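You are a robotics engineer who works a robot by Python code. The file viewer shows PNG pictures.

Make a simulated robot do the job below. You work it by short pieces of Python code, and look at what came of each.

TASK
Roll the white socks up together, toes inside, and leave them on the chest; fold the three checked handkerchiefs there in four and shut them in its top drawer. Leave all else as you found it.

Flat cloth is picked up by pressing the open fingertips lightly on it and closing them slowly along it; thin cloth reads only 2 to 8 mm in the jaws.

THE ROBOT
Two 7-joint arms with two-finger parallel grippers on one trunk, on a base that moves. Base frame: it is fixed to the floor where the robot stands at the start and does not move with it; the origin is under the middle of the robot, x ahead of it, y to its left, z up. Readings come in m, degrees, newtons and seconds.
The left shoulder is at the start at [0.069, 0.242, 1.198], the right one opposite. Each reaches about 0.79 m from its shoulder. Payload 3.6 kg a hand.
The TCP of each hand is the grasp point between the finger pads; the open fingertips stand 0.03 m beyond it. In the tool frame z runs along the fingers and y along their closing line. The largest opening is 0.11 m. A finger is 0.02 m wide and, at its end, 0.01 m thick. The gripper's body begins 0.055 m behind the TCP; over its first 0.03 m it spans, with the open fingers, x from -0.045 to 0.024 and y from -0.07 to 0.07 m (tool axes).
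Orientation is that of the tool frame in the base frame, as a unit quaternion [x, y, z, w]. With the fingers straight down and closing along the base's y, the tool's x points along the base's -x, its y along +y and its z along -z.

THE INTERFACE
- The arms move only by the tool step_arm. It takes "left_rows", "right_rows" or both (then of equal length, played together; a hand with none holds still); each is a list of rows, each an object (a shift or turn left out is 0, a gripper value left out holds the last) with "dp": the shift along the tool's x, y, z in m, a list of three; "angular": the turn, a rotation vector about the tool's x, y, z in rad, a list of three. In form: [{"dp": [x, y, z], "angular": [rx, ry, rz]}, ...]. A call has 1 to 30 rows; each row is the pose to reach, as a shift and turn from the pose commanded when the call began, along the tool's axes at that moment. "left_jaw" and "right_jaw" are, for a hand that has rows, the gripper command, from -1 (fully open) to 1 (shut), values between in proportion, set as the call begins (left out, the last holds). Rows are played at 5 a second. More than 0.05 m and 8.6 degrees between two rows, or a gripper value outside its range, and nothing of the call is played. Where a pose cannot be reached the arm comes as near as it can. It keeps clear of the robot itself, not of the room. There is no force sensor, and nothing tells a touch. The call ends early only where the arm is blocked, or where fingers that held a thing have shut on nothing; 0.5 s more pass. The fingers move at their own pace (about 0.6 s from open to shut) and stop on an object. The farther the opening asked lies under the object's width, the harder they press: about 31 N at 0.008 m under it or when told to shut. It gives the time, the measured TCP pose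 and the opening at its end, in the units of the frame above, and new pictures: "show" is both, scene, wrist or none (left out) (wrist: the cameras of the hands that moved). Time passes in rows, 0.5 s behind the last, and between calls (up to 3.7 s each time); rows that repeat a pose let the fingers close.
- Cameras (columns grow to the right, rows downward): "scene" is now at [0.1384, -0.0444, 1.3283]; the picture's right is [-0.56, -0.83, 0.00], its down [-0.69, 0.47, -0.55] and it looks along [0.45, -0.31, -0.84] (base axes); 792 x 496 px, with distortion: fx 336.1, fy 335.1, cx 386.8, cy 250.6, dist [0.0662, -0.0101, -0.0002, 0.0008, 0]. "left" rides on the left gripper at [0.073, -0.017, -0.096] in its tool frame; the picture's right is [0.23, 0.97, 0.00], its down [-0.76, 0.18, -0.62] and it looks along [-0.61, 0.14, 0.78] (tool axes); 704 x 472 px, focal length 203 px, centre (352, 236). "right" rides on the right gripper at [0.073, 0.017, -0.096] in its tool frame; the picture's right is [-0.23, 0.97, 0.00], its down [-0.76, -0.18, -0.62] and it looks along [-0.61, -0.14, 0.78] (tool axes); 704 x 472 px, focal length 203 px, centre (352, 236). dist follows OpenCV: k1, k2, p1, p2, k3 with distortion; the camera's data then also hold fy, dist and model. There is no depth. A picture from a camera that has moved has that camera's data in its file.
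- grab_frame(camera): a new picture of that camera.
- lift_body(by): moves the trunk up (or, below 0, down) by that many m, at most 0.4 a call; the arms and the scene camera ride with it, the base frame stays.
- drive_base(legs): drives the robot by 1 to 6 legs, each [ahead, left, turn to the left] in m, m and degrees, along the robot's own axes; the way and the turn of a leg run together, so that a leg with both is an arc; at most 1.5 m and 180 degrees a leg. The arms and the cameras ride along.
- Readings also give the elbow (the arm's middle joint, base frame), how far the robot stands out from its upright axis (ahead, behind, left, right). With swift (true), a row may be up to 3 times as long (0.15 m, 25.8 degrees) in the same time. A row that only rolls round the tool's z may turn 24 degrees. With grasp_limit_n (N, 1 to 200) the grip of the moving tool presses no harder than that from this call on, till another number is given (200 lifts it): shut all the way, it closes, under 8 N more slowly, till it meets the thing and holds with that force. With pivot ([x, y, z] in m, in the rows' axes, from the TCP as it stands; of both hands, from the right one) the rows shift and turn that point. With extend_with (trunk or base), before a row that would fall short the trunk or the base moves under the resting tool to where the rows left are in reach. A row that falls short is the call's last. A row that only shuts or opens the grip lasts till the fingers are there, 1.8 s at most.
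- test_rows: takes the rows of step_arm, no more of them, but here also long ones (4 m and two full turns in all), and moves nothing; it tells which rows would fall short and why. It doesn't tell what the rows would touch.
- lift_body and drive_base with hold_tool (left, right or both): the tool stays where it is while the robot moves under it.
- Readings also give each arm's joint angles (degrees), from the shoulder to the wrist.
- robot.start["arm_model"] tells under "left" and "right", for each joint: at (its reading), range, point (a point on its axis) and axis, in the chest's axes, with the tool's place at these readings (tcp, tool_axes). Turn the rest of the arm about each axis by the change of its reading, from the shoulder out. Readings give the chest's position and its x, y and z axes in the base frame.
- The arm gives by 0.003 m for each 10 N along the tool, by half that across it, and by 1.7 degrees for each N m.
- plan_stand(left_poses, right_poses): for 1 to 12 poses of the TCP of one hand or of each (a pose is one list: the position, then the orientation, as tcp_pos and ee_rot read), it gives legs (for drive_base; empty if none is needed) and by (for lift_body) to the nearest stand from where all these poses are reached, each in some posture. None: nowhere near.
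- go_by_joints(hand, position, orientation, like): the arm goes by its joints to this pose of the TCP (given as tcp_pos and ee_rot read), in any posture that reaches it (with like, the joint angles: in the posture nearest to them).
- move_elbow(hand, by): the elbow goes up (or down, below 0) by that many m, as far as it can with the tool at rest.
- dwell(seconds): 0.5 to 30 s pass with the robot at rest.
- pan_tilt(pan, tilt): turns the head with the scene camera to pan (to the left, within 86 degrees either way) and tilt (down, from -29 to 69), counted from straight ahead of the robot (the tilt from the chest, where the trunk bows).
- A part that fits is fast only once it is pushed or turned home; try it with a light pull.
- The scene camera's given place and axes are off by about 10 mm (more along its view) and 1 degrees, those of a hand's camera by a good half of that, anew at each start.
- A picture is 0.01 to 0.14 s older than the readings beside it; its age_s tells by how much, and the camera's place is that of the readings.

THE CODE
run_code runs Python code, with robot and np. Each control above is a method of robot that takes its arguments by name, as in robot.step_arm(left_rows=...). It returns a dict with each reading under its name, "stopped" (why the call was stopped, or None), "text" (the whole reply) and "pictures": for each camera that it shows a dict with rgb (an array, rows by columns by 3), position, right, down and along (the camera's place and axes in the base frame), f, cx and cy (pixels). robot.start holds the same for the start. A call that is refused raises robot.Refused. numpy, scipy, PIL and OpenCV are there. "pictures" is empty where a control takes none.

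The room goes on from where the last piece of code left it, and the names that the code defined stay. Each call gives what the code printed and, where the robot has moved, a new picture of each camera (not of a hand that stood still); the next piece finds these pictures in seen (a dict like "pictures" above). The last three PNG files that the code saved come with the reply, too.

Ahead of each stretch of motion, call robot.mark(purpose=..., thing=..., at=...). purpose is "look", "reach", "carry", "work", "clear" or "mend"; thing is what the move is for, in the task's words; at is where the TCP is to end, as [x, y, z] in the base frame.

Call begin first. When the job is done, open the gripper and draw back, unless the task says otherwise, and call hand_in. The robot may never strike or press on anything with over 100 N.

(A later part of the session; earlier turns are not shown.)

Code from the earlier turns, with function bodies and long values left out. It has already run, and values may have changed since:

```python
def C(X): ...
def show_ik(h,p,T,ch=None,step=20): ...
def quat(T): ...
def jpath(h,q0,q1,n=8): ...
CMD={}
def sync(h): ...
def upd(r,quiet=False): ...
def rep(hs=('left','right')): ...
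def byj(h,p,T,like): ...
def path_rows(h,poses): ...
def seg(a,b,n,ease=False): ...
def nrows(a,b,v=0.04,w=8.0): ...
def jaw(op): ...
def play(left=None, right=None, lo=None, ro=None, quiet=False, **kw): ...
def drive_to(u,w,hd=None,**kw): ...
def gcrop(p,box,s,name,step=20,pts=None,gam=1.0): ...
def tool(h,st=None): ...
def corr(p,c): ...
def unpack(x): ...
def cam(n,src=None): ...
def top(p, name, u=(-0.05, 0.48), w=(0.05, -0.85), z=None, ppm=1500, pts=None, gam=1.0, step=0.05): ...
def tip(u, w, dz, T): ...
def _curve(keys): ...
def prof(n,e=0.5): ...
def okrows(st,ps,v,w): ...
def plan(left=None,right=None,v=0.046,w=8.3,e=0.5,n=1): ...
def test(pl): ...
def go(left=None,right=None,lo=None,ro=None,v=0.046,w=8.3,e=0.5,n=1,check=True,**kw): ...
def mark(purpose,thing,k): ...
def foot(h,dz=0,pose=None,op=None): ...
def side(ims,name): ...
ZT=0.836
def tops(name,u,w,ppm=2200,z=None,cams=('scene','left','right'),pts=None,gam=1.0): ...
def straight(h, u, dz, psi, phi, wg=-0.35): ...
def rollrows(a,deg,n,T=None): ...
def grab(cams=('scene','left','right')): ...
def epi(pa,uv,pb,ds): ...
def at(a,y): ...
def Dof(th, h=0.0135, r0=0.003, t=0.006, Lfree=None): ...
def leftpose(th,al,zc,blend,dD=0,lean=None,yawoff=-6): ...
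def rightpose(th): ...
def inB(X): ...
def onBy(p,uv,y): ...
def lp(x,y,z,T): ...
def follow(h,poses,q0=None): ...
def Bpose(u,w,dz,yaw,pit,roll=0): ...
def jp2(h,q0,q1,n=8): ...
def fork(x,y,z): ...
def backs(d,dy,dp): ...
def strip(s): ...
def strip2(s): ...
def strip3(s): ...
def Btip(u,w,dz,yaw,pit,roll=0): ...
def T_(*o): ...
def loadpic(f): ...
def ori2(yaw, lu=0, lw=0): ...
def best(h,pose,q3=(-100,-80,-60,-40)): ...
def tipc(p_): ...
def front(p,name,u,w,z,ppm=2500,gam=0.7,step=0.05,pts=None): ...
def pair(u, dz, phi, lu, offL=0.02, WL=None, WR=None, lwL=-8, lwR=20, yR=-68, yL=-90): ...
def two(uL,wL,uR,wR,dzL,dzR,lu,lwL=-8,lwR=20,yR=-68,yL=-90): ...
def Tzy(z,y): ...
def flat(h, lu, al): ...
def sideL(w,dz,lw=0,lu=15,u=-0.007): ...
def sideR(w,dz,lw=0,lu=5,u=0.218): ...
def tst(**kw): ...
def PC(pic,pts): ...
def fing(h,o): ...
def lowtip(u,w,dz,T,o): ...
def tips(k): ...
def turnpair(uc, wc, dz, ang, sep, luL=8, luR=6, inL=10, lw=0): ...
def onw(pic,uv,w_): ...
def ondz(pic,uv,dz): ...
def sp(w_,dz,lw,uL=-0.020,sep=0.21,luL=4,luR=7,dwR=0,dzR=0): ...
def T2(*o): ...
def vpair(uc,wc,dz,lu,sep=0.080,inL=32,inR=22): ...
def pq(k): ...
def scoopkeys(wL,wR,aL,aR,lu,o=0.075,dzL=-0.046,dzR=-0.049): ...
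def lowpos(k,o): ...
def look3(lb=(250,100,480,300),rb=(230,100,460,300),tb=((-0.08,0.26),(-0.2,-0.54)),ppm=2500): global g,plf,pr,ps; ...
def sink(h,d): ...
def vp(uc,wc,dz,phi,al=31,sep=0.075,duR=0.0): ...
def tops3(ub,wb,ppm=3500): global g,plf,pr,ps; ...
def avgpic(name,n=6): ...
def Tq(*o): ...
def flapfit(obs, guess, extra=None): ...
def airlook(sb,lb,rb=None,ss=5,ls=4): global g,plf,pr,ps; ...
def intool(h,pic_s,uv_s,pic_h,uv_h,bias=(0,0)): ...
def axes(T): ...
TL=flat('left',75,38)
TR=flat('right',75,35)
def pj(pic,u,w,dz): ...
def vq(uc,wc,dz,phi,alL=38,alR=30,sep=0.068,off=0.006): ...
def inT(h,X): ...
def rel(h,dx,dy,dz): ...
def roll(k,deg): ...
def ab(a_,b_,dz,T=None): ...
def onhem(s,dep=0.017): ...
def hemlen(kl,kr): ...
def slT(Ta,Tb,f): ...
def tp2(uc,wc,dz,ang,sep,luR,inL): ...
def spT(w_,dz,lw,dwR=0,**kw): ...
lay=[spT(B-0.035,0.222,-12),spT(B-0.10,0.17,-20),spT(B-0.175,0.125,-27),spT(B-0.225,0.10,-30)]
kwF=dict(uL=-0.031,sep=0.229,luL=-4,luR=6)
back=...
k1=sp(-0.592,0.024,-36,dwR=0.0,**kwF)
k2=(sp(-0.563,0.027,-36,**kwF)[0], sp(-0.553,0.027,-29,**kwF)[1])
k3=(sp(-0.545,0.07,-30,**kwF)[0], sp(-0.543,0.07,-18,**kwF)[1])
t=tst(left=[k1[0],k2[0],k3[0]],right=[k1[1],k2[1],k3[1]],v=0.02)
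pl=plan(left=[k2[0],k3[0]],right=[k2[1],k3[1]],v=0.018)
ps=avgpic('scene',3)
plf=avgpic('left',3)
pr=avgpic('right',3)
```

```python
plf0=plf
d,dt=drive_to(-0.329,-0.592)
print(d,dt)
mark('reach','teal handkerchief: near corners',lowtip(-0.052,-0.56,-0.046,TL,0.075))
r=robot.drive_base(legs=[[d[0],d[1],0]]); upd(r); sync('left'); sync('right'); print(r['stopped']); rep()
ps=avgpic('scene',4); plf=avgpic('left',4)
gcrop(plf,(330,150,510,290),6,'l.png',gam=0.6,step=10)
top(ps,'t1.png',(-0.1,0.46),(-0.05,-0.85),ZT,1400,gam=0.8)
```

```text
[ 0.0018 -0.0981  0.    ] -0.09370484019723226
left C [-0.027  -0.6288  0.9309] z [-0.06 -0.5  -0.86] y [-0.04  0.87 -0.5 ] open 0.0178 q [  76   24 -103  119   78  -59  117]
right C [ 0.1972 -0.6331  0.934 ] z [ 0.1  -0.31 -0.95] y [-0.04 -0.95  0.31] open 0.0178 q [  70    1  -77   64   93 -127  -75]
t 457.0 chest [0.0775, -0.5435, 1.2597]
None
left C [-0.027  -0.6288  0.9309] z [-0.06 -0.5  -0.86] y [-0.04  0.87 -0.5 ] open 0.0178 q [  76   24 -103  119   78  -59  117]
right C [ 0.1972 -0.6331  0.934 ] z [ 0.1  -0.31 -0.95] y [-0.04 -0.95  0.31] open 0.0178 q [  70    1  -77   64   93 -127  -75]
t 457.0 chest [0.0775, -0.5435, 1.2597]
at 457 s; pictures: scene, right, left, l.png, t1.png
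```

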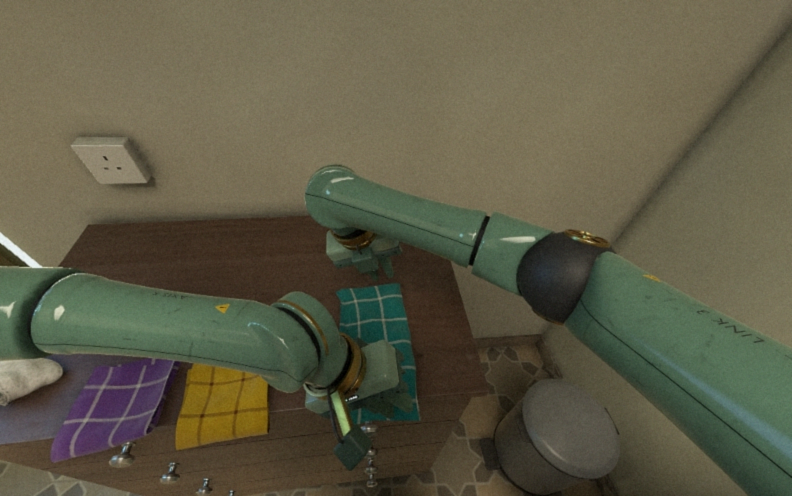

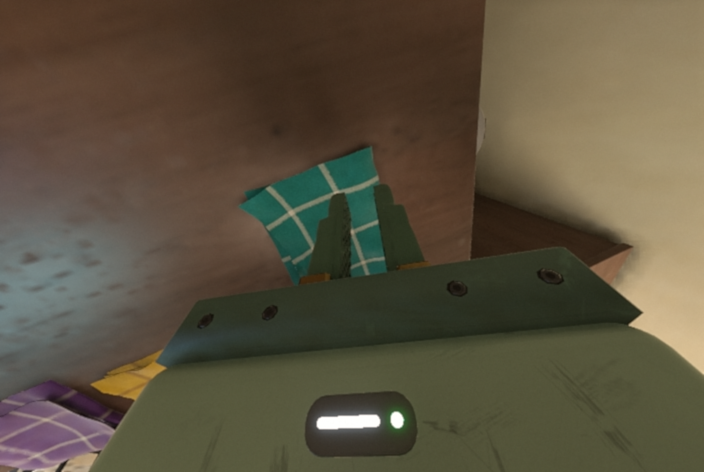

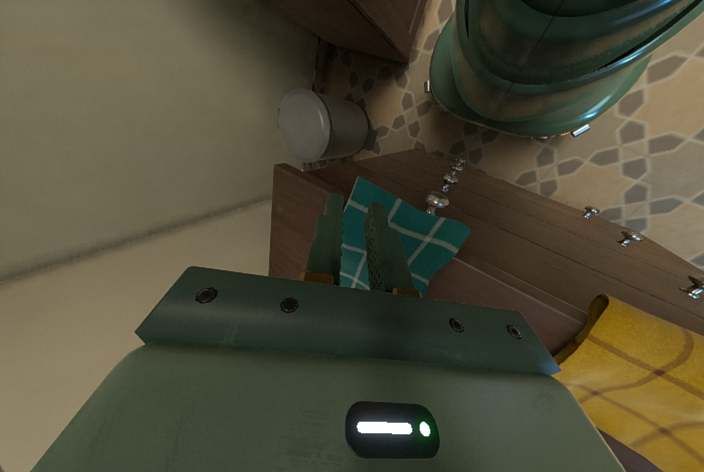

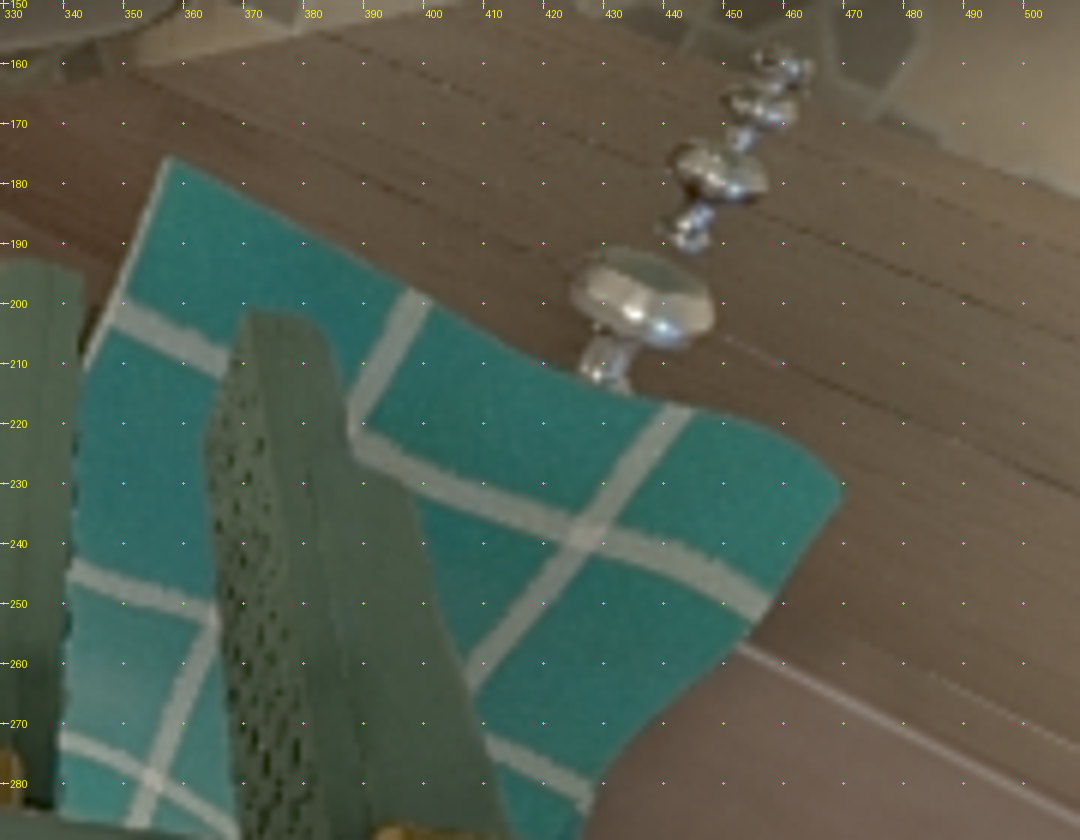

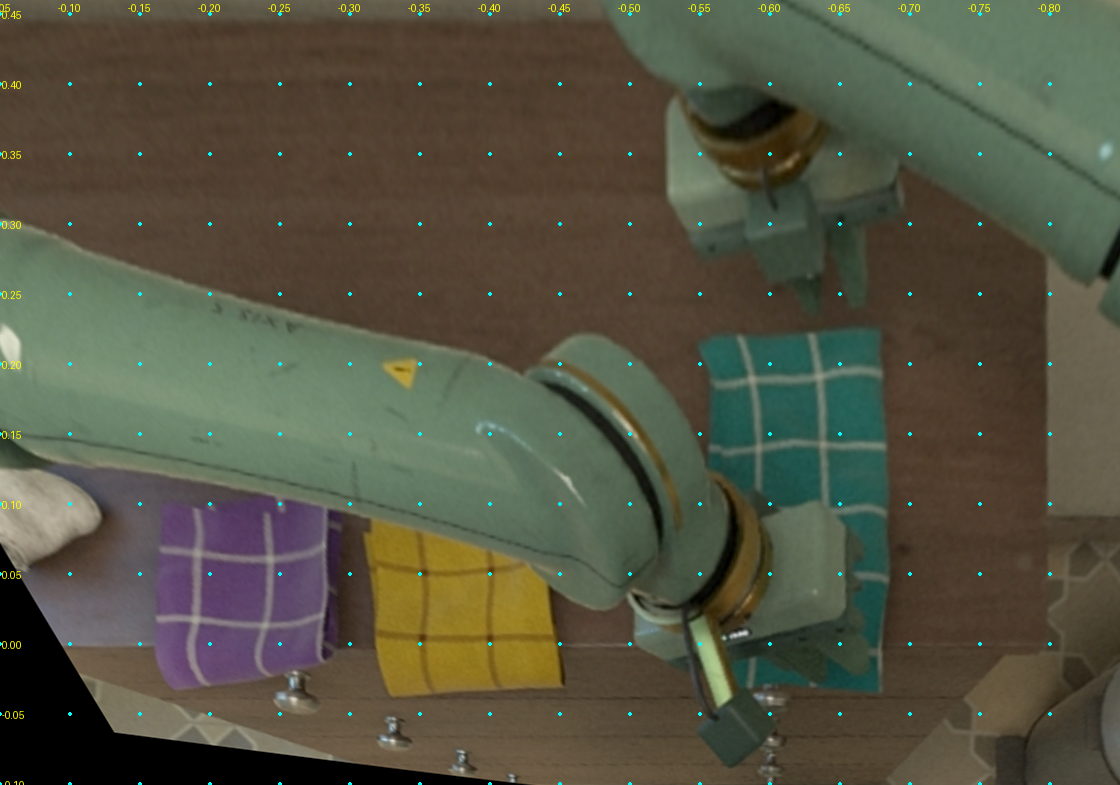

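```python
for n,a_,b_ in [('topcorner',(377.5,189.5),(470,231)),('s1edge',(357,179),(443,217)),('s2edge',(323.5,164.5),(399,198.5)),('fold',(287,145),(357.5,175.5)),('x1',(345,197.5),(427,238.5)),('knob',(375,172),(436.5,199))]:
    print(n,Tq((plf0,a_),(plf,b_)))
wL,wR=-0.585,-0.657
aL=[tip(-0.03,-0.59,0.075,ori2(-55,8,-28)), tip(-0.03,wL+0.035,0.06,ori2(-100,15,-25)), tip(-0.052,wL+0.028,0.025,flat('left',50,40)), lowtip(-0.052,wL+0.031,-0.046,TL,0.075)]
aR=[tip(0.09,-0.68,0.09,ori2(140,15,5)), tip(-0.022,wR-0.04,0.065,ori2(100,15,25)), tip(-0.052,wR-0.03,0.025,flat('right',50,35)), lowtip(-0.052,wR-0.037,-0.046,TR,0.075)]
pl=plan(left=aL,right=aR); print({k:len(v) for k,v in pl.items()}); print(test(pl))
sL=[lowtip(0.006,wL,-0.042,TL,0.075), lowtip(-0.014,wL,-0.002,TL,0.075)]
sR=[lowtip(0.006,wR,-0.045,TR,0.075), lowtip(-0.014,wR,-0.002,TR,0.075)]
wc=-0.621
kq=dict(alL=37,alR=34,sep=0.067,off=0.0)
rest=[vq(-0.02,wc,0.05,50,**kq), vq(-0.045,wc,0.09,10,**kq), vq(-0.066,wc,0.10,-30,**kq), vq(0.015,wc,0.078,-32,**kq), vq(0.06,wc,0.032,-36,**kq), vq(0.095,wc,0.036,-36,**kq)]
pl=plan(left=aL+sL+[k[0] for k in rest],right=aR+sR+[k[1] for k in rest],v=0.12,w=18,e=0); print({k:len(v) for k,v in pl.items()}); print(test(pl))
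```

```text
topcorner (array([-0.021, -0.558, -0.013]), array([0., 0.]))
s1edge (array([-0.021, -0.585, -0.014]), array([0.2, 0.2]))
s2edge (array([-0.02 , -0.631, -0.015]), array([0., 0.]))
fold (array([-0.027, -0.68 , -0.005]), array([0.4, 0.4]))
x1 (array([ 0.   , -0.588, -0.003]), array([0.4, 0.4]))
knob (array([-0.008, -0.599, -0.108]), array([0.4, 0.4]))
{'left': 27, 'right': 27}
every row is in reach
{'left': 19, 'right': 19}
every row is in reach
at 457 s; pictures: scene
```

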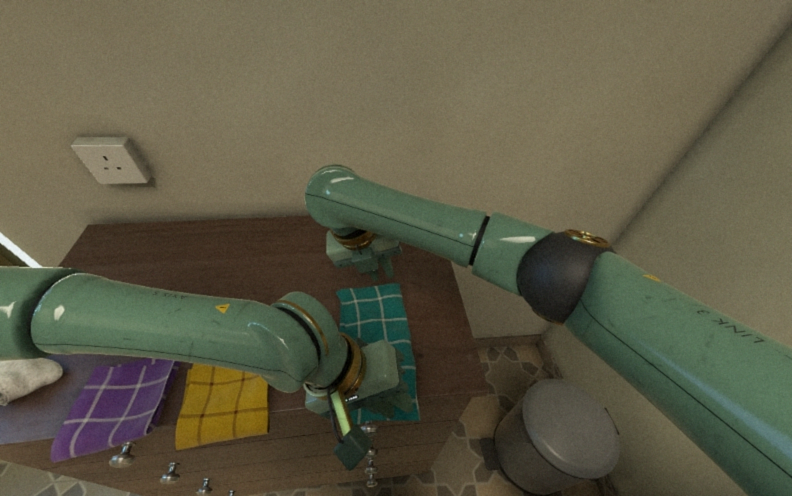

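```python
wL,wR=-0.589,-0.655
def camcorners(k,h='left'):
    p,T=k; s=-1 if h=='left' else 1
    c=p+T@np.array([0.073,s*0.017,-0.096]); al_=T@np.array([-0.61,-s*0.14,0.78]); dn_=T@np.array([-0.76,-s*0.18,-0.62]); rt_=T@np.array([-s*0.23,0.97,0])
    return np.array([C(c+i*0.021*dn_+j*0.021*rt_-m*al_)-np.array([0,0,ZT]) for i in (-1,1) for j in (-1,1) for m in (-0.002,0.028)])
for alL in (33,31):
    TL=flat('left',75,alL); TR=flat('right',75,37)
    aL=[tip(-0.03,-0.59,0.075,ori2(-55,8,-28)), tip(-0.035,wL+0.03,0.06,ori2(-100,15,-25)), tip(-0.052,wL+0.024,0.025,flat('left',50,alL+3)), lowtip(-0.05,wL+0.024,-0.036,TL,0.075)]
    aR=[tip(0.09,-0.68,0.09,ori2(140,15,5)), tip(-0.022,wR-0.04,0.065,ori2(100,15,25)), tip(-0.052,wR-0.03,0.025,flat('right',50,37)), lowtip(-0.05,wR-0.032,-0.036,TR,0.075)]
    sL=[lowtip(u,wL,z,TL,0.075) for u,z in [(-0.004,-0.034),(-0.011,-0.023),(-0.014,-0.002)]]
    sR=[lowtip(u,wR,z,TR,0.075) for u,z in [(-0.004,-0.034),(-0.011,-0.023),(-0.014,-0.002)]]
    print(alL,tst(left=aL,right=aR)[:160]); print(tst(left=aL+sL,right=aR+sR,v=0.1,w=15)[:160])
    cc=camcorners(sL[0]); print(cc[np.argsort(-cc[:,0])][:4].round(3))
```

```text
33 left hand would fall short: row 7, 8, 9 (row 7: the arm would meet the robot's body; short by 0.024 m and 16.0 degrees; another posture of the arm reaches the l
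left hand would fall short: row 11, 12, 13, 14, 15, 16 (row 11: the arm would meet the robot's body; short by 0.016 m and 10.0 degrees; another posture of the a
[[-0.036 -0.458  0.031]
 [-0.046 -0.43   0.033]
 [-0.05  -0.46  -0.008]
 [-0.06  -0.432 -0.006]]
31 left hand would fall short: row 7, 8, 9 (row 7: the arm would meet the robot's body; short by 0.025 m and 16.0 degrees; another posture of the arm reaches the l
left hand would fall short: row 11, 12, 13, 14, 15, 16 (row 11: the arm would meet the robot's body; short by 0.018 m and 11.0 degrees; another posture of the a
[[-0.04  -0.459  0.031]
 [-0.051 -0.431  0.033]
 [-0.054 -0.462 -0.008]
 [-0.065 -0.434 -0.006]]
at 457 s; pictures: scene
```

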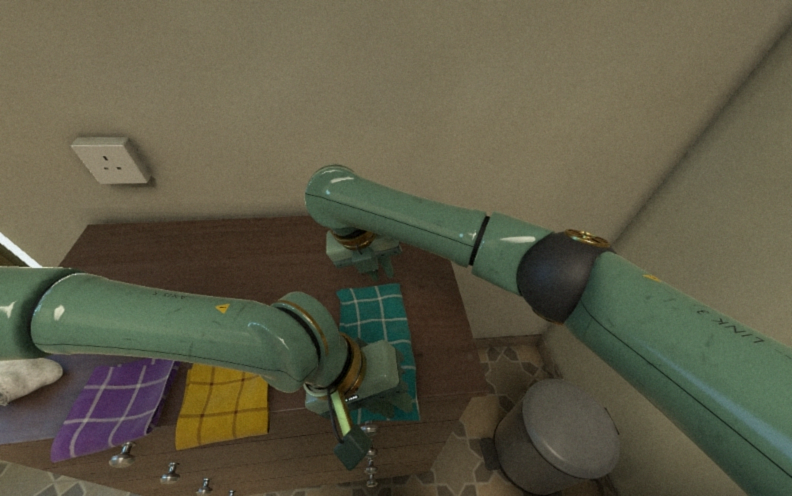

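```python
for luL_,alL in ((68,38),(68,36),(72,37),(64,38)):
    TL=flat('left',luL_,alL); TR=flat('right',72,35)
    aL=[tip(-0.028,-0.59,0.075,ori2(-55,8,-30)), tip(-0.03,wL+0.038,0.06,ori2(-100,14,-29)), tip(-0.046,wL+0.028,0.028,flat('left',48,41)), lowtip(-0.046,wL+0.028,-0.036,TL,0.07)]
    aR=[tip(0.09,-0.68,0.09,ori2(140,15,5)), tip(-0.022,wR-0.04,0.065,ori2(100,15,25)), tip(-0.048,wR-0.03,0.025,flat('right',50,35)), lowtip(-0.048,wR-0.03,-0.036,TR,0.07)]
    sL=[lowtip(u,wL,z,TL,0.07) for u,z in [(-0.004,-0.034),(-0.011,-0.023),(-0.014,-0.002)]]
    sR=[lowtip(u,wR,z,TR,0.07) for u,z in [(-0.004,-0.034),(-0.011,-0.023),(-0.014,-0.002)]]
    print(luL_,alL,tst(left=aL,right=aR)[:130]); print('   ',tst(left=aL+sL,right=aR+sR,v=0.1,w=15)[:130])
    cc=camcorners(sL[0]); print(cc[np.argsort(-cc[:,0])][:4].round(3).tolist())
```

```text
68 38 every row is in reach
    every row is in reach
[[-0.018, -0.46, 0.04], [-0.025, -0.432, 0.045], [-0.036, -0.459, 0.002], [-0.043, -0.43, 0.007]]
68 36 every row is in reach
    every row is in reach
[[-0.023, -0.461, 0.04], [-0.031, -0.433, 0.045], [-0.041, -0.46, 0.002], [-0.049, -0.431, 0.007]]
72 37 every row is in reach
    every row is in reach
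[[-0.024, -0.458, 0.034], [-0.032, -0.429, 0.037], [-0.04, -0.458, -0.005], [-0.048, -0.429, -0.002]]
64 38 every row is in reach
    every row is in reach
[[-0.014, -0.464, 0.046], [-0.021, -0.435, 0.053], [-0.034, -0.46, 0.01], [-0.041, -0.432, 0.016]]
at 457 s; pictures: scene
```

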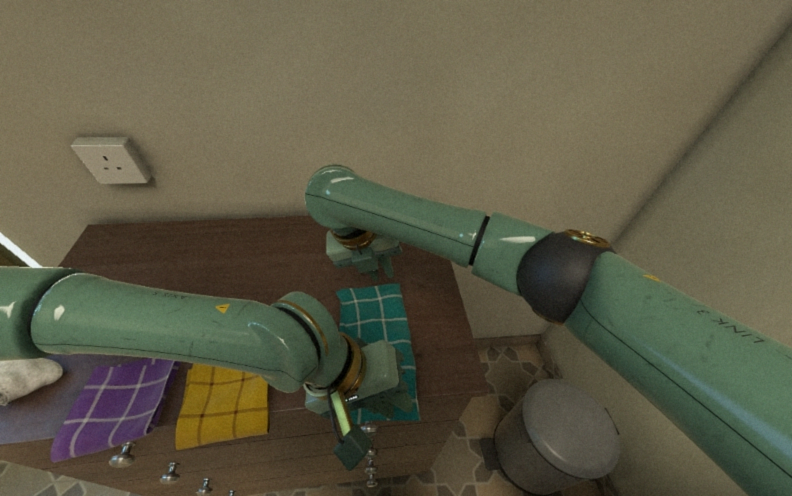

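```python
TL=flat('left',70,36); TR=flat('right',72,35); oS=0.07
aL=[tip(-0.028,-0.59,0.075,ori2(-55,8,-30)), tip(-0.03,wL+0.038,0.06,ori2(-100,14,-29)), tip(-0.046,wL+0.028,0.028,flat('left',48,41)), lowtip(-0.046,wL+0.028,-0.036,TL,oS)]
aR=[tip(0.09,-0.68,0.09,ori2(140,15,5)), tip(-0.022,wR-0.04,0.065,ori2(100,15,25)), tip(-0.048,wR-0.03,0.025,flat('right',50,35)), lowtip(-0.048,wR-0.03,-0.036,TR,oS)]
mark('reach','teal handkerchief: near corners',aL[-1])
go(left=aL,right=aR,lo=oS,ro=oS)
ps=avgpic('scene',3); plf=avgpic('left',3); pr=avgpic('right',3)
gcrop(plf,(260,110,460,290),5.5,'l.png',gam=0.6,step=10); gcrop(pr,(260,110,460,290),5.5,'r.png',gam=0.6,step=10)
```

```text
left err [-0.0005  0.0001  0.0005] deg 0.3
right err [-0.0007 -0.0007  0.0004] deg 0.5
left C [-0.0596 -0.5513  0.8436] z [ 0.76 -0.55 -0.34] y [ 0.27 -0.2   0.94] open 0.0696 q [ 14  39 -87 116 -49 -55  14]
right C [-0.0632 -0.6958  0.843 ] z [ 0.78  0.54 -0.31] y [-0.26 -0.17 -0.95] open 0.0701 q [ -2  48 -68 117 -67 -41  21]
t 463.7 chest [0.0768, -0.544, 1.2597]
at 464 s; pictures: scene, right, left, l.png, r.png
```

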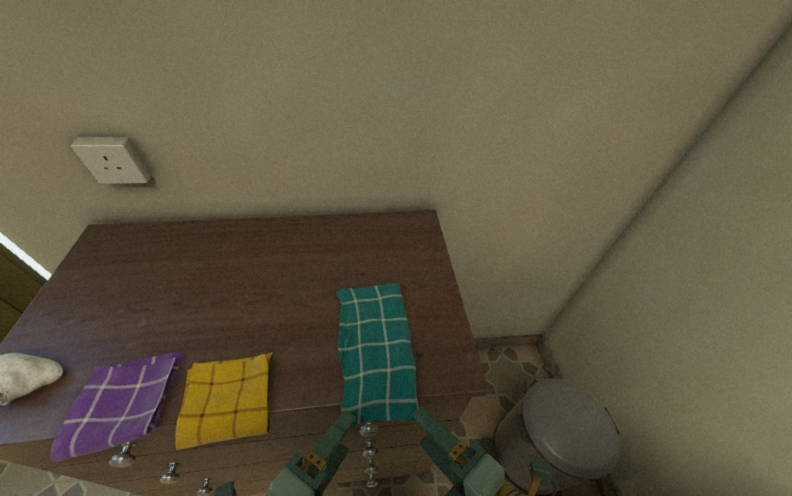

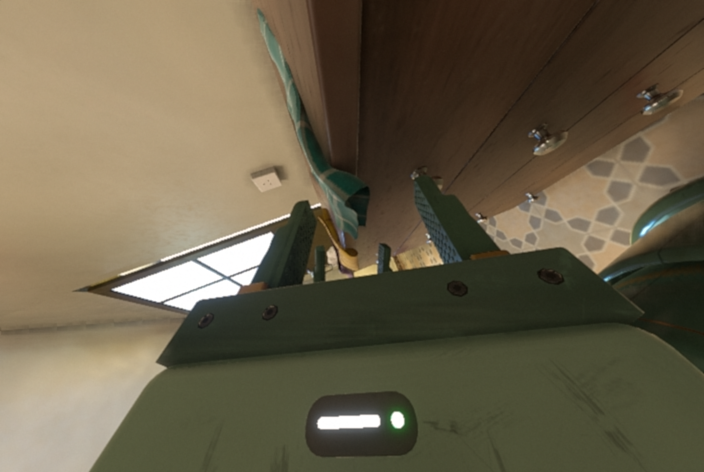

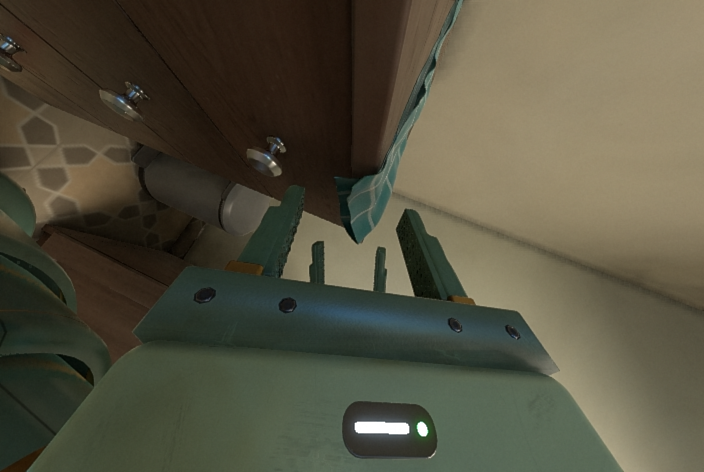

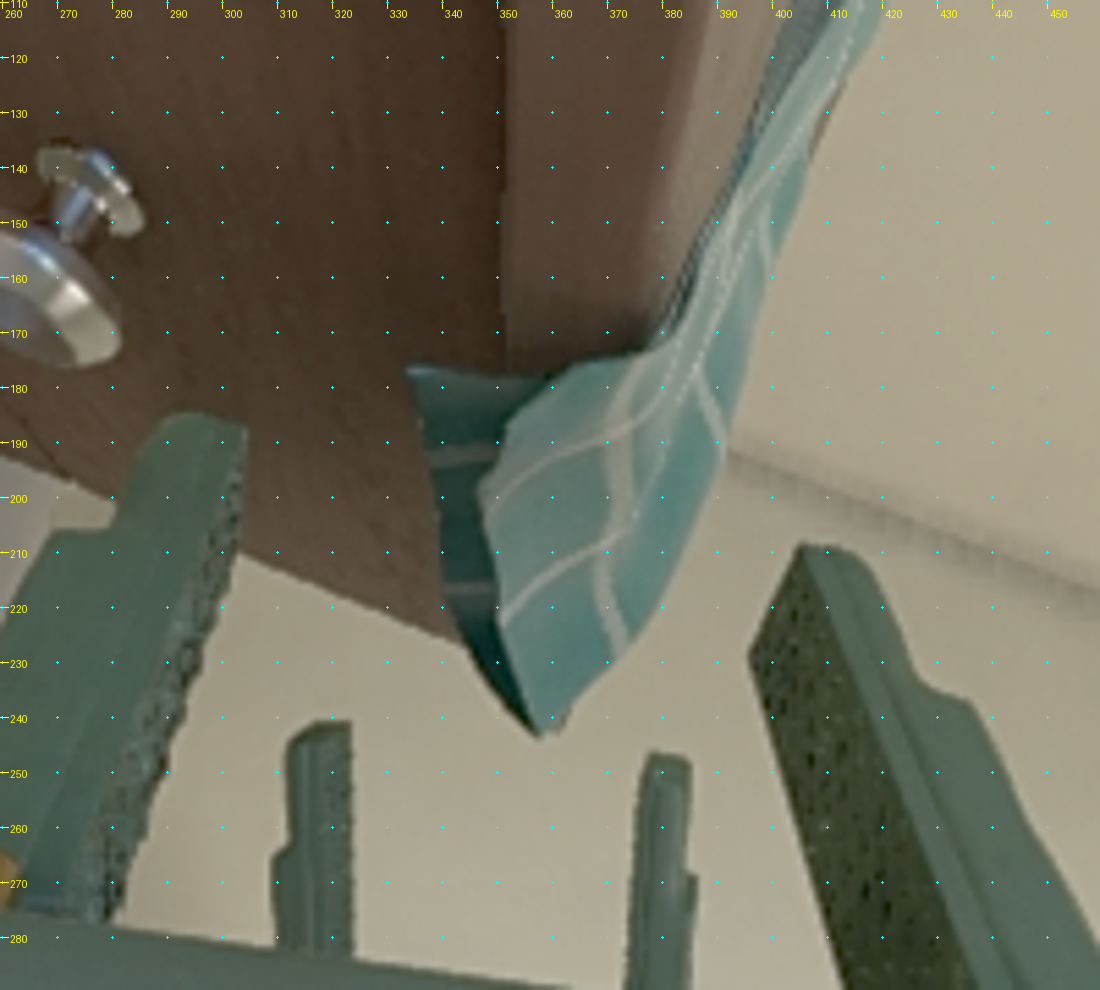

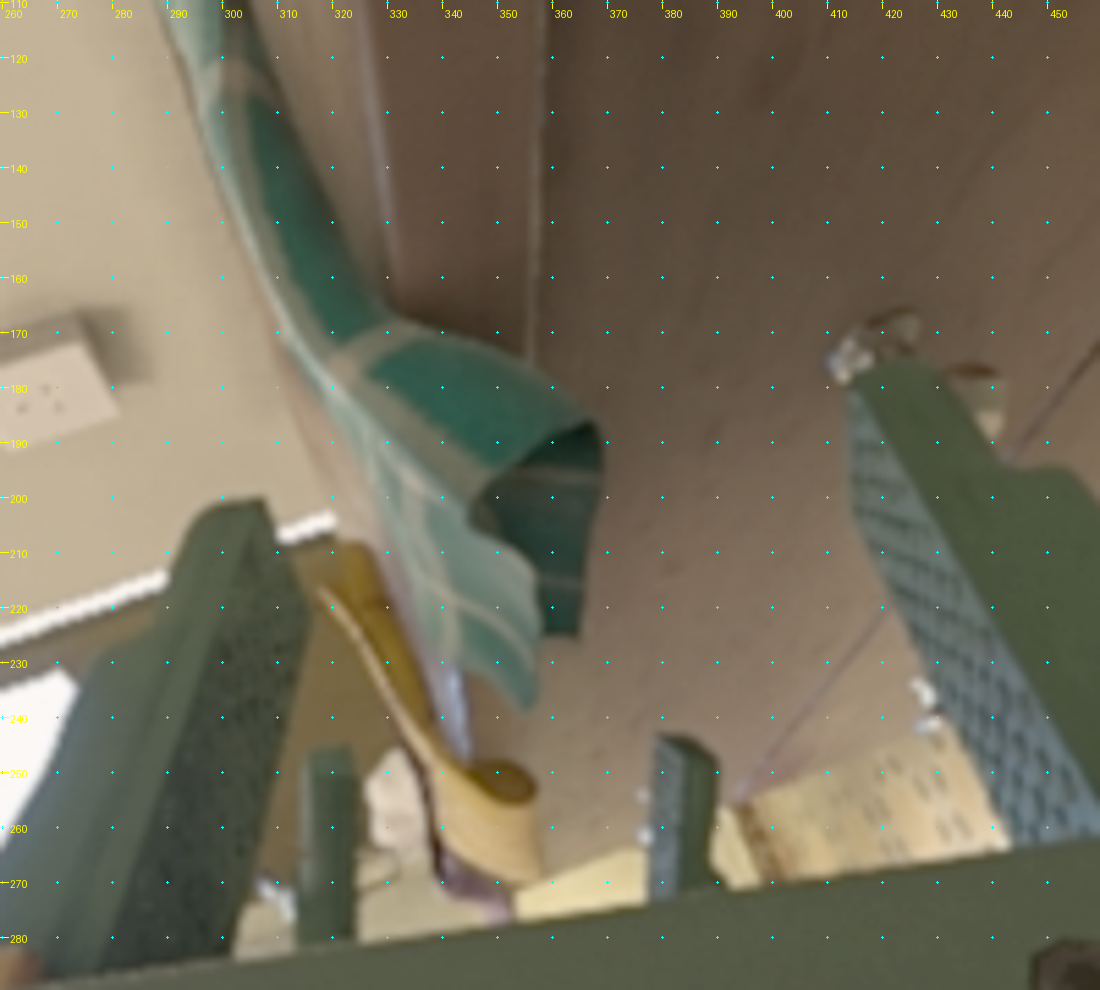

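```python
for n,a_,b_ in [('botcorner',(333.5,176.5),(365,225)),('bot s1',(338,192.5),(365.5,215.5)),('bot s2',(340,216.5),(368.5,196)),('topcorner',(352,187),(356,238)),('top s1',(348,202),(356.5,228)),('fold top',(358,243),(346,200))]:
    print(n,Tq((plf,a_),(pr,b_)))
print(onw(pr,(368,187),-0.655),onw(pr,(368,187),-0.665))
# slab lower edge check
print(pj(plf,0,-0.53,0),pj(plf,0,-0.53,-0.02),pj(plf,0,-0.55,0),pj(plf,0,-0.55,-0.02))
print(pj(pr,0,-0.71,0),pj(pr,0,-0.71,-0.02),pj(pr,0,-0.69,0),pj(pr,0,-0.69,-0.02))
```

```text
botcorner (array([-0.017, -0.563, -0.023]), array([4.9, 2.8]))
bot s1 (array([-0.015, -0.589, -0.023]), array([3.9, 2.9]))
bot s2 (array([-0.017, -0.636, -0.024]), array([3.7, 4.3]))
topcorner (array([-0.026, -0.554, -0.006]), array([3.4, 1.8]))
top s1 (array([-0.023, -0.582, -0.009]), array([4.9, 3.4]))
fold top (array([-0.029, -0.669,  0.002]), array([3. , 4.8]))
[-0.0164 -0.655  -0.0184] [-0.0219 -0.665  -0.0154]
[[382.5 132.9]] [[351.1 122.6]] [[378.8 156.2]] [[351.8 146.9]]
[[334.  125.5]] [[364.7 115.3]] [[336.9 149.5]] [[363.5 140.3]]
at 464 s; pictures: none, as the robot has not moved
```

```python
path=[(0.002,-0.040),(0.002,-0.032),(-0.005,-0.028),(-0.011,-0.022),(-0.014,-0.012),(-0.014,-0.002)]
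sL=[lowtip(-0.03,wL+0.02,-0.041,TL,oS)]+[lowtip(u,wL,z,TL,oS) for u,z in path]
sR=[lowtip(-0.03,wR-0.02,-0.038,TR,oS)]+[lowtip(u,wR,z+0.002,TR,oS) for u,z in path]
mark('reach','teal handkerchief: near corners',sL[-1])
go(left=sL,right=sR,v=0.014)
ps=avgpic('scene',3); plf=avgpic('left',3); pr=avgpic('right',3)
gcrop(plf,(240,120,440,300),5,'l.png',gam=0.6); gcrop(pr,(280,120,480,300),5,'r.png',gam=0.6); gcrop(ps,(170,340,470,470),3.6,'s.png',gam=0.7)
```

```text
left err [-0.0003 -0.0003  0.0006] deg 0.2
right err [-0.0002 -0.001   0.0003] deg 0.3
left C [-0.0275 -0.5797  0.8777] z [ 0.76 -0.55 -0.34] y [ 0.28 -0.2   0.94] open 0.0696 q [ 18  35 -84 119 -36 -57   3]
right C [-0.0287 -0.6661  0.8789] z [ 0.78  0.55 -0.31] y [-0.26 -0.17 -0.95] open 0.0701 q [  4  44 -68 122 -48 -42   4]
t 466.3 chest [0.0769, -0.544, 1.2597]
at 466 s; pictures: scene, right, left, l.png, r.png, s.png
```

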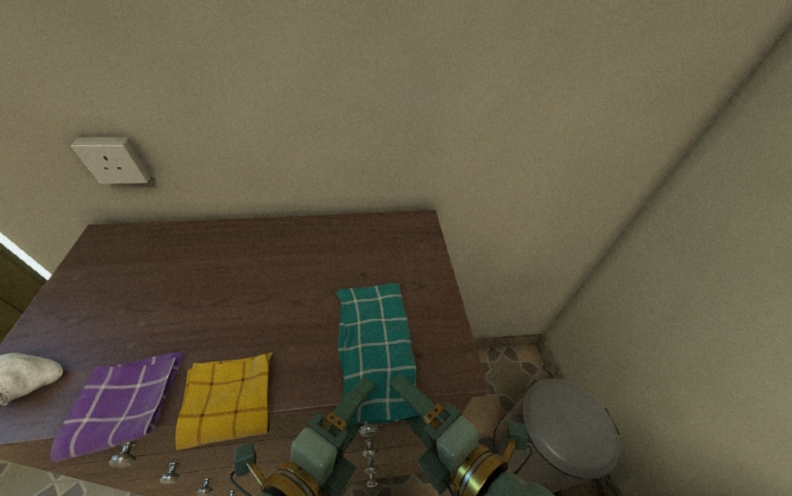

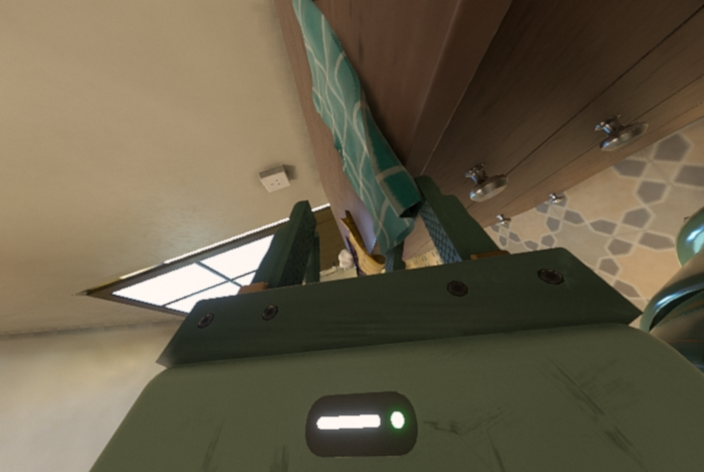

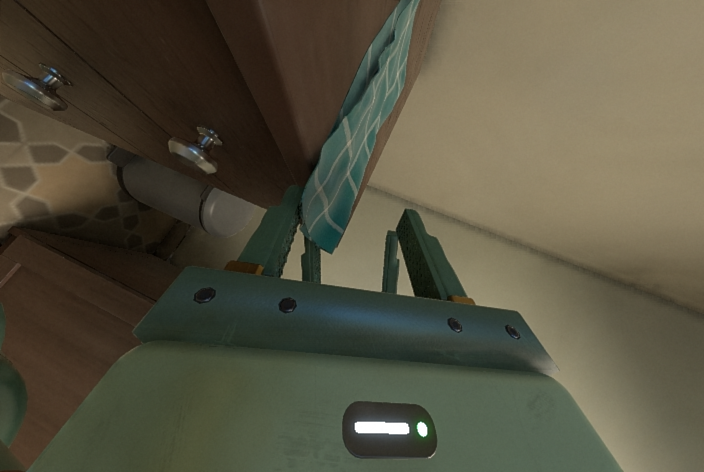

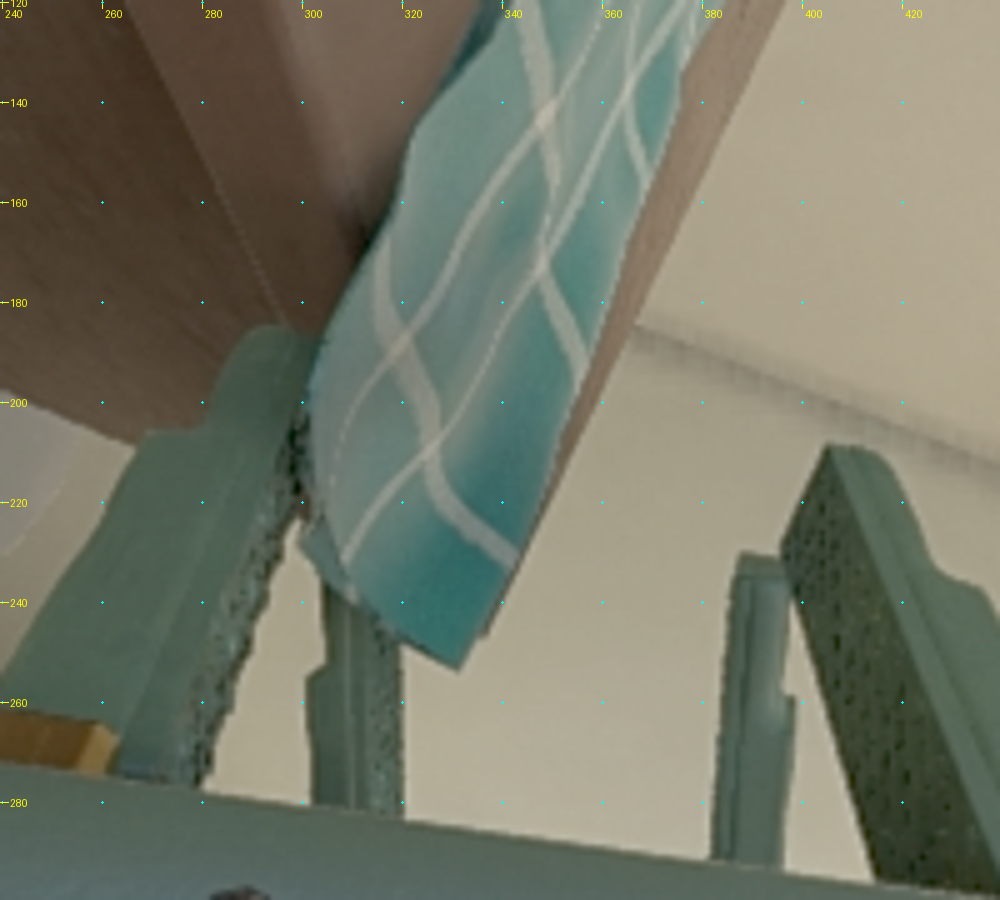

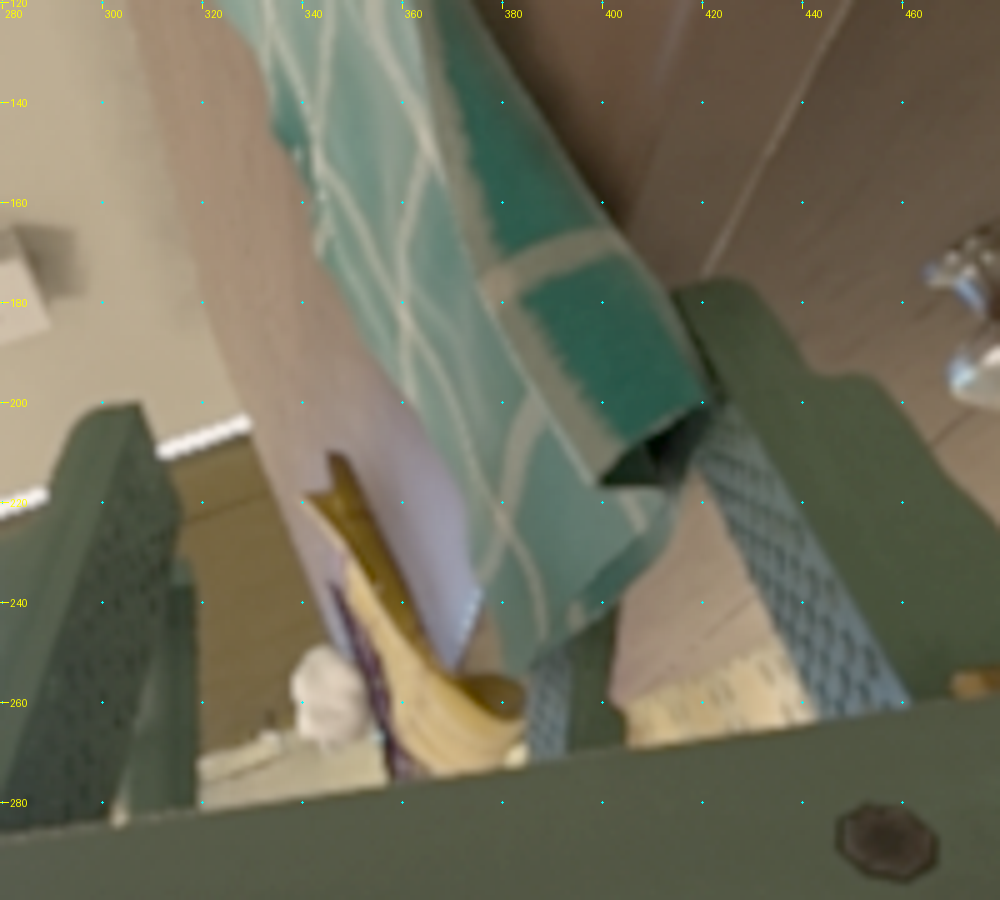

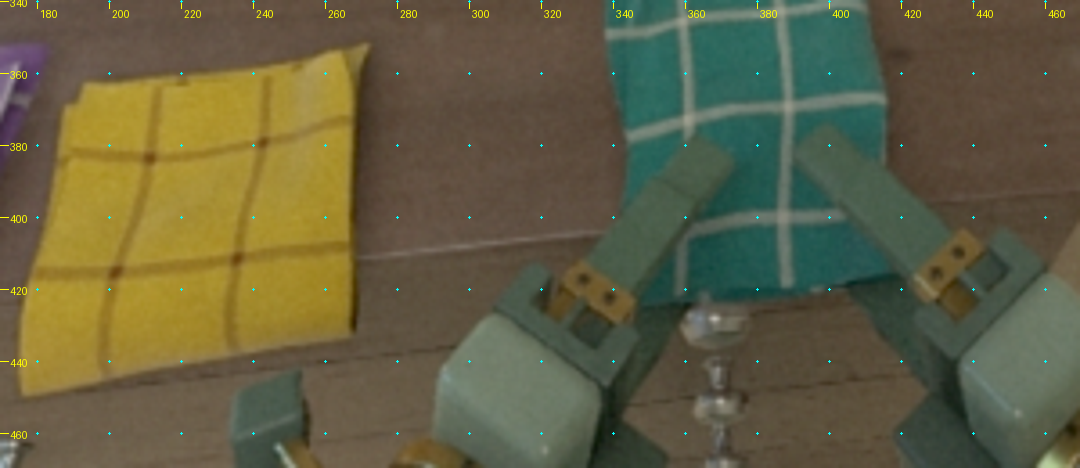

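```python
kL=sink('left',0.022); kR=sink('right',0.022)
print(tips(kL),tips(kR))
pl=plan(left=[kL],right=[kR],v=0.006,e=0)
mark('reach','teal handkerchief: near corners',kL)
play(pl['left']+[pl['left'][-1]]*3,pl['right']+[pl['right'][-1]]*3,lo=0,ro=0,grasp_limit_n=25)
```

```text
[-0.0104 -0.5916  0.0102] [-0.0107 -0.6527  0.0124]
left err [ 0.0002 -0.0002 -0.0002] deg 0.1
right err [-0.001  -0.0008  0.0005] deg 0.3
left C [-0.033  -0.5753  0.8563] z [ 0.76 -0.55 -0.34] y [ 0.28 -0.2   0.94] open 0.0022 q [ 18  35 -86 115 -41 -55   8]
right C [-0.035  -0.6699  0.8581] z [ 0.78  0.55 -0.31] y [-0.26 -0.17 -0.95] open 0.0022 q [  2  44 -67 118 -56 -40   9]
t 468.3 chest [0.0768, -0.544, 1.2601]
at 468 s; pictures: scene, right, left
```

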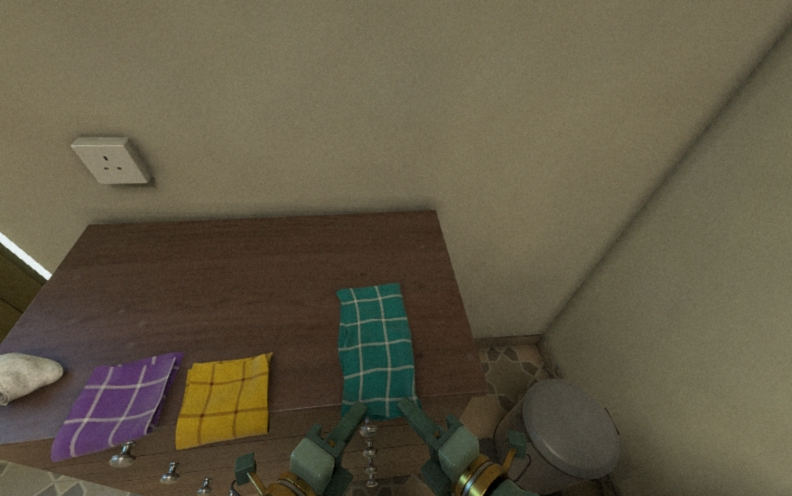

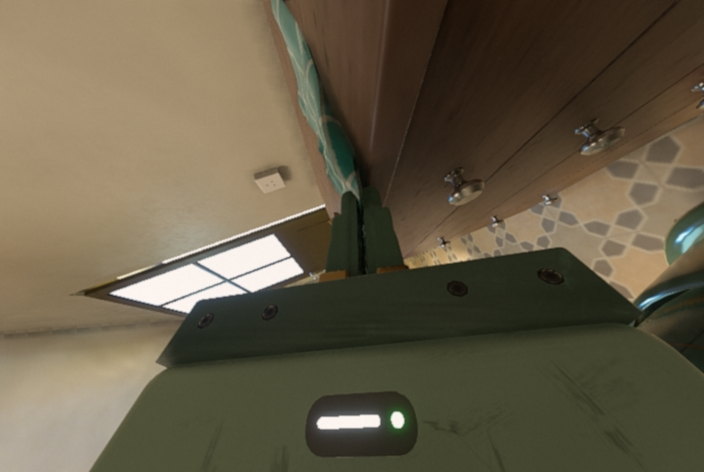

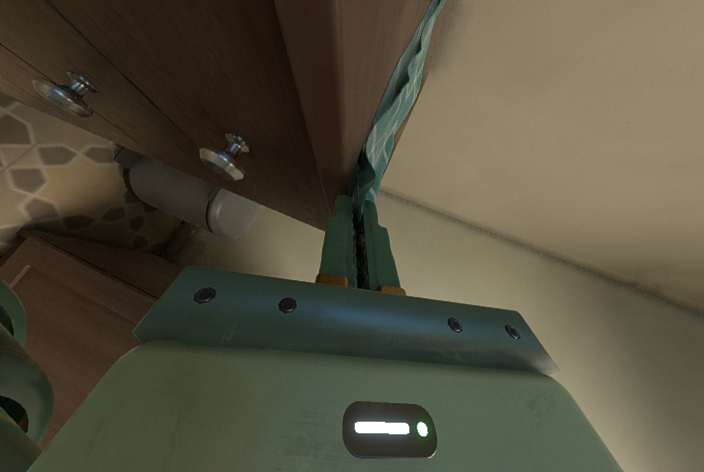

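```python
ps=avgpic('scene',3); plf=avgpic('left',3); pr=avgpic('right',3)
gcrop(plf,(300,150,420,290),6.5,'l.png',gam=0.6); gcrop(pr,(300,150,420,290),6.5,'r.png',gam=0.6)
top(ps,'t1.png',(-0.08,0.24),(-0.50,-0.74),ZT+0.008,3000,gam=0.7)
tl_,tr_=tips(CMD['left']),tips(CMD['right']); wc=(tl_[1]+tr_[1])/2; sepS=tl_[1]-tr_[1]; print(wc,sepS)
kq=dict(alL=35,alR=34,sep=sepS,off=0.0)
pull=[vq(-0.02,wc,0.045,50,**kq), vq(-0.043,wc,0.085,12,**kq), vq(-0.064,wc,0.10,-28,**kq)]
print(tst(left=[k[0] for k in pull],right=[k[1] for k in pull],v=0.025))
```

```text
-0.6221546319438841 0.06108236958568947
every row is in reach
at 468 s; pictures: scene, l.png, r.png, t1.png
```

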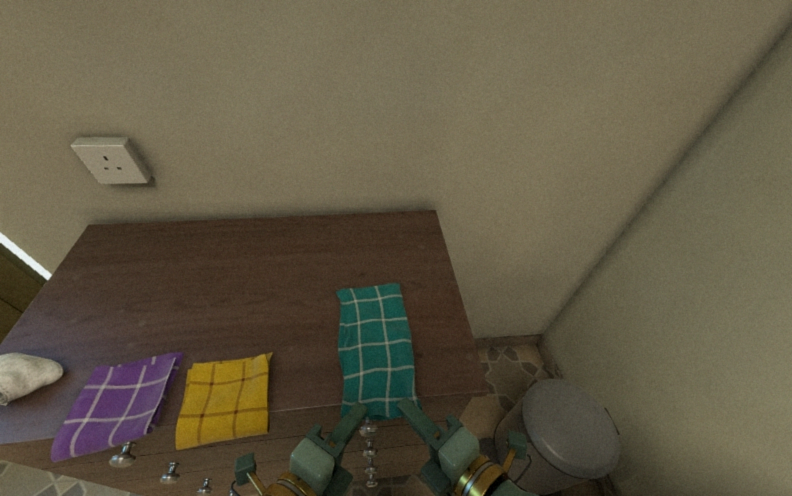

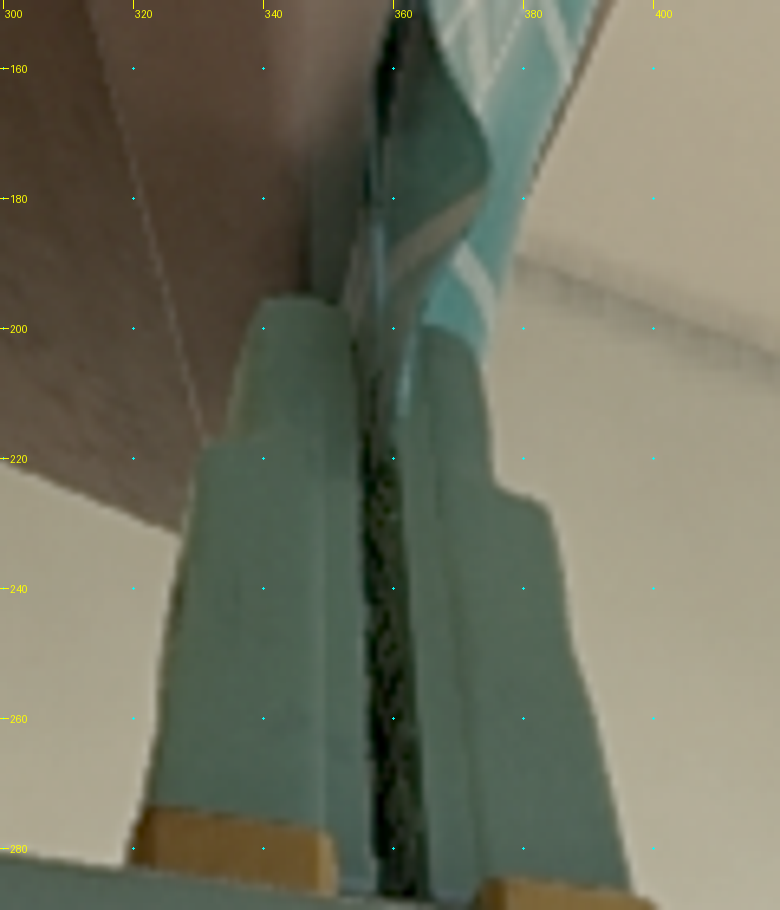

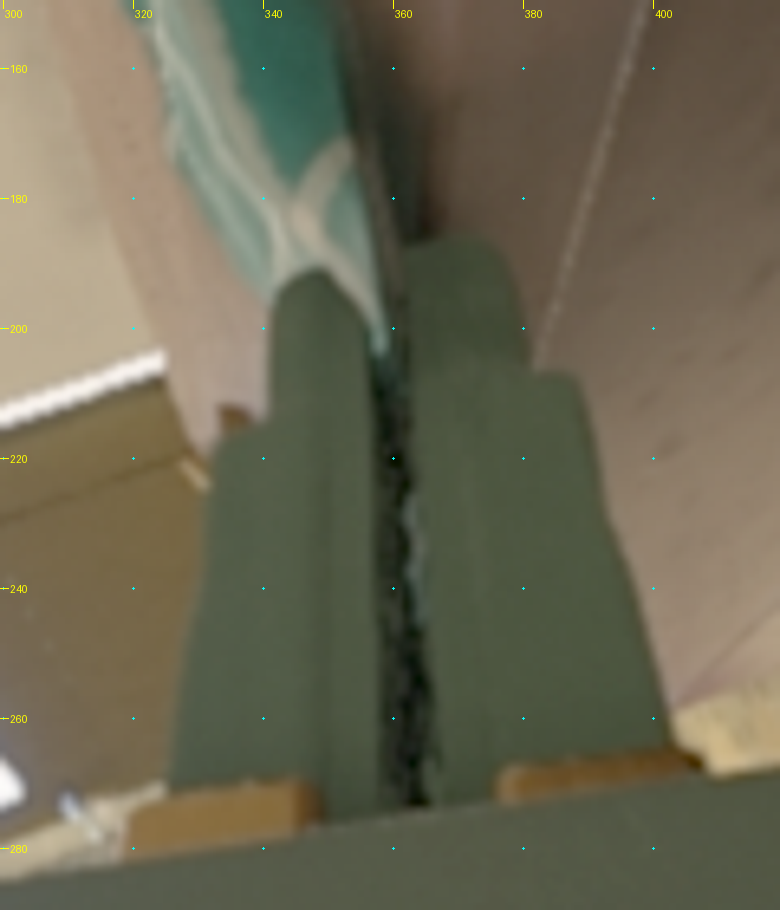

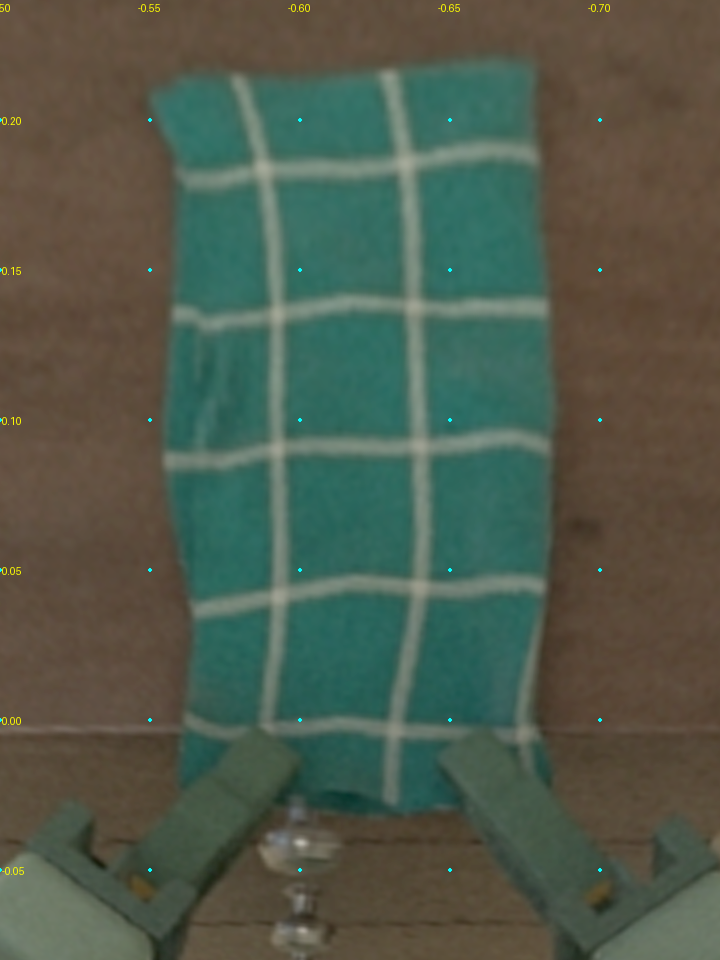

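```python
pull=[vq(-0.02,wc,0.045,50,**kq), vq(-0.046,wc,0.085,12,**kq), vq(-0.069,wc,0.10,-29,**kq)]
mark('work','teal handkerchief: second fold',pull[-1][0])
go(left=[k[0] for k in pull],right=[k[1] for k in pull],v=0.025)
ps=avgpic('scene',3); plf=avgpic('left',3); pr=avgpic('right',3)
top(ps,'t1.png',(-0.08,0.2),(-0.48,-0.76),ZT,3000,gam=0.7)
top(plf,'l.png',(-0.08,0.2),(-0.48,-0.76),ZT,3000,gam=0.7)
top(pr,'r.png',(-0.08,0.2),(-0.48,-0.76),ZT,3000,gam=0.7)
```

```text
left err [-0.0002  0.0003  0.0006] deg 0.3
right err [-0.0007 -0.0008  0.0007] deg 0.2
left C [-0.0573 -0.5741  0.9581] z [-0.4  -0.57 -0.72] y [ 0.88 -0.   -0.48] open 0.0022 q [ 47  34 -69 119 112 -86  16]
right C [-0.0576 -0.6703  0.9585] z [-0.4   0.56 -0.72] y [-0.88 -0.    0.48] open 0.0022 q [ 48  46 -68 122 118 -84   7]
t 472.1 chest [0.0769, -0.5441, 1.2601]
at 472 s; pictures: scene, right, left, t1.png, l.png, r.png
```

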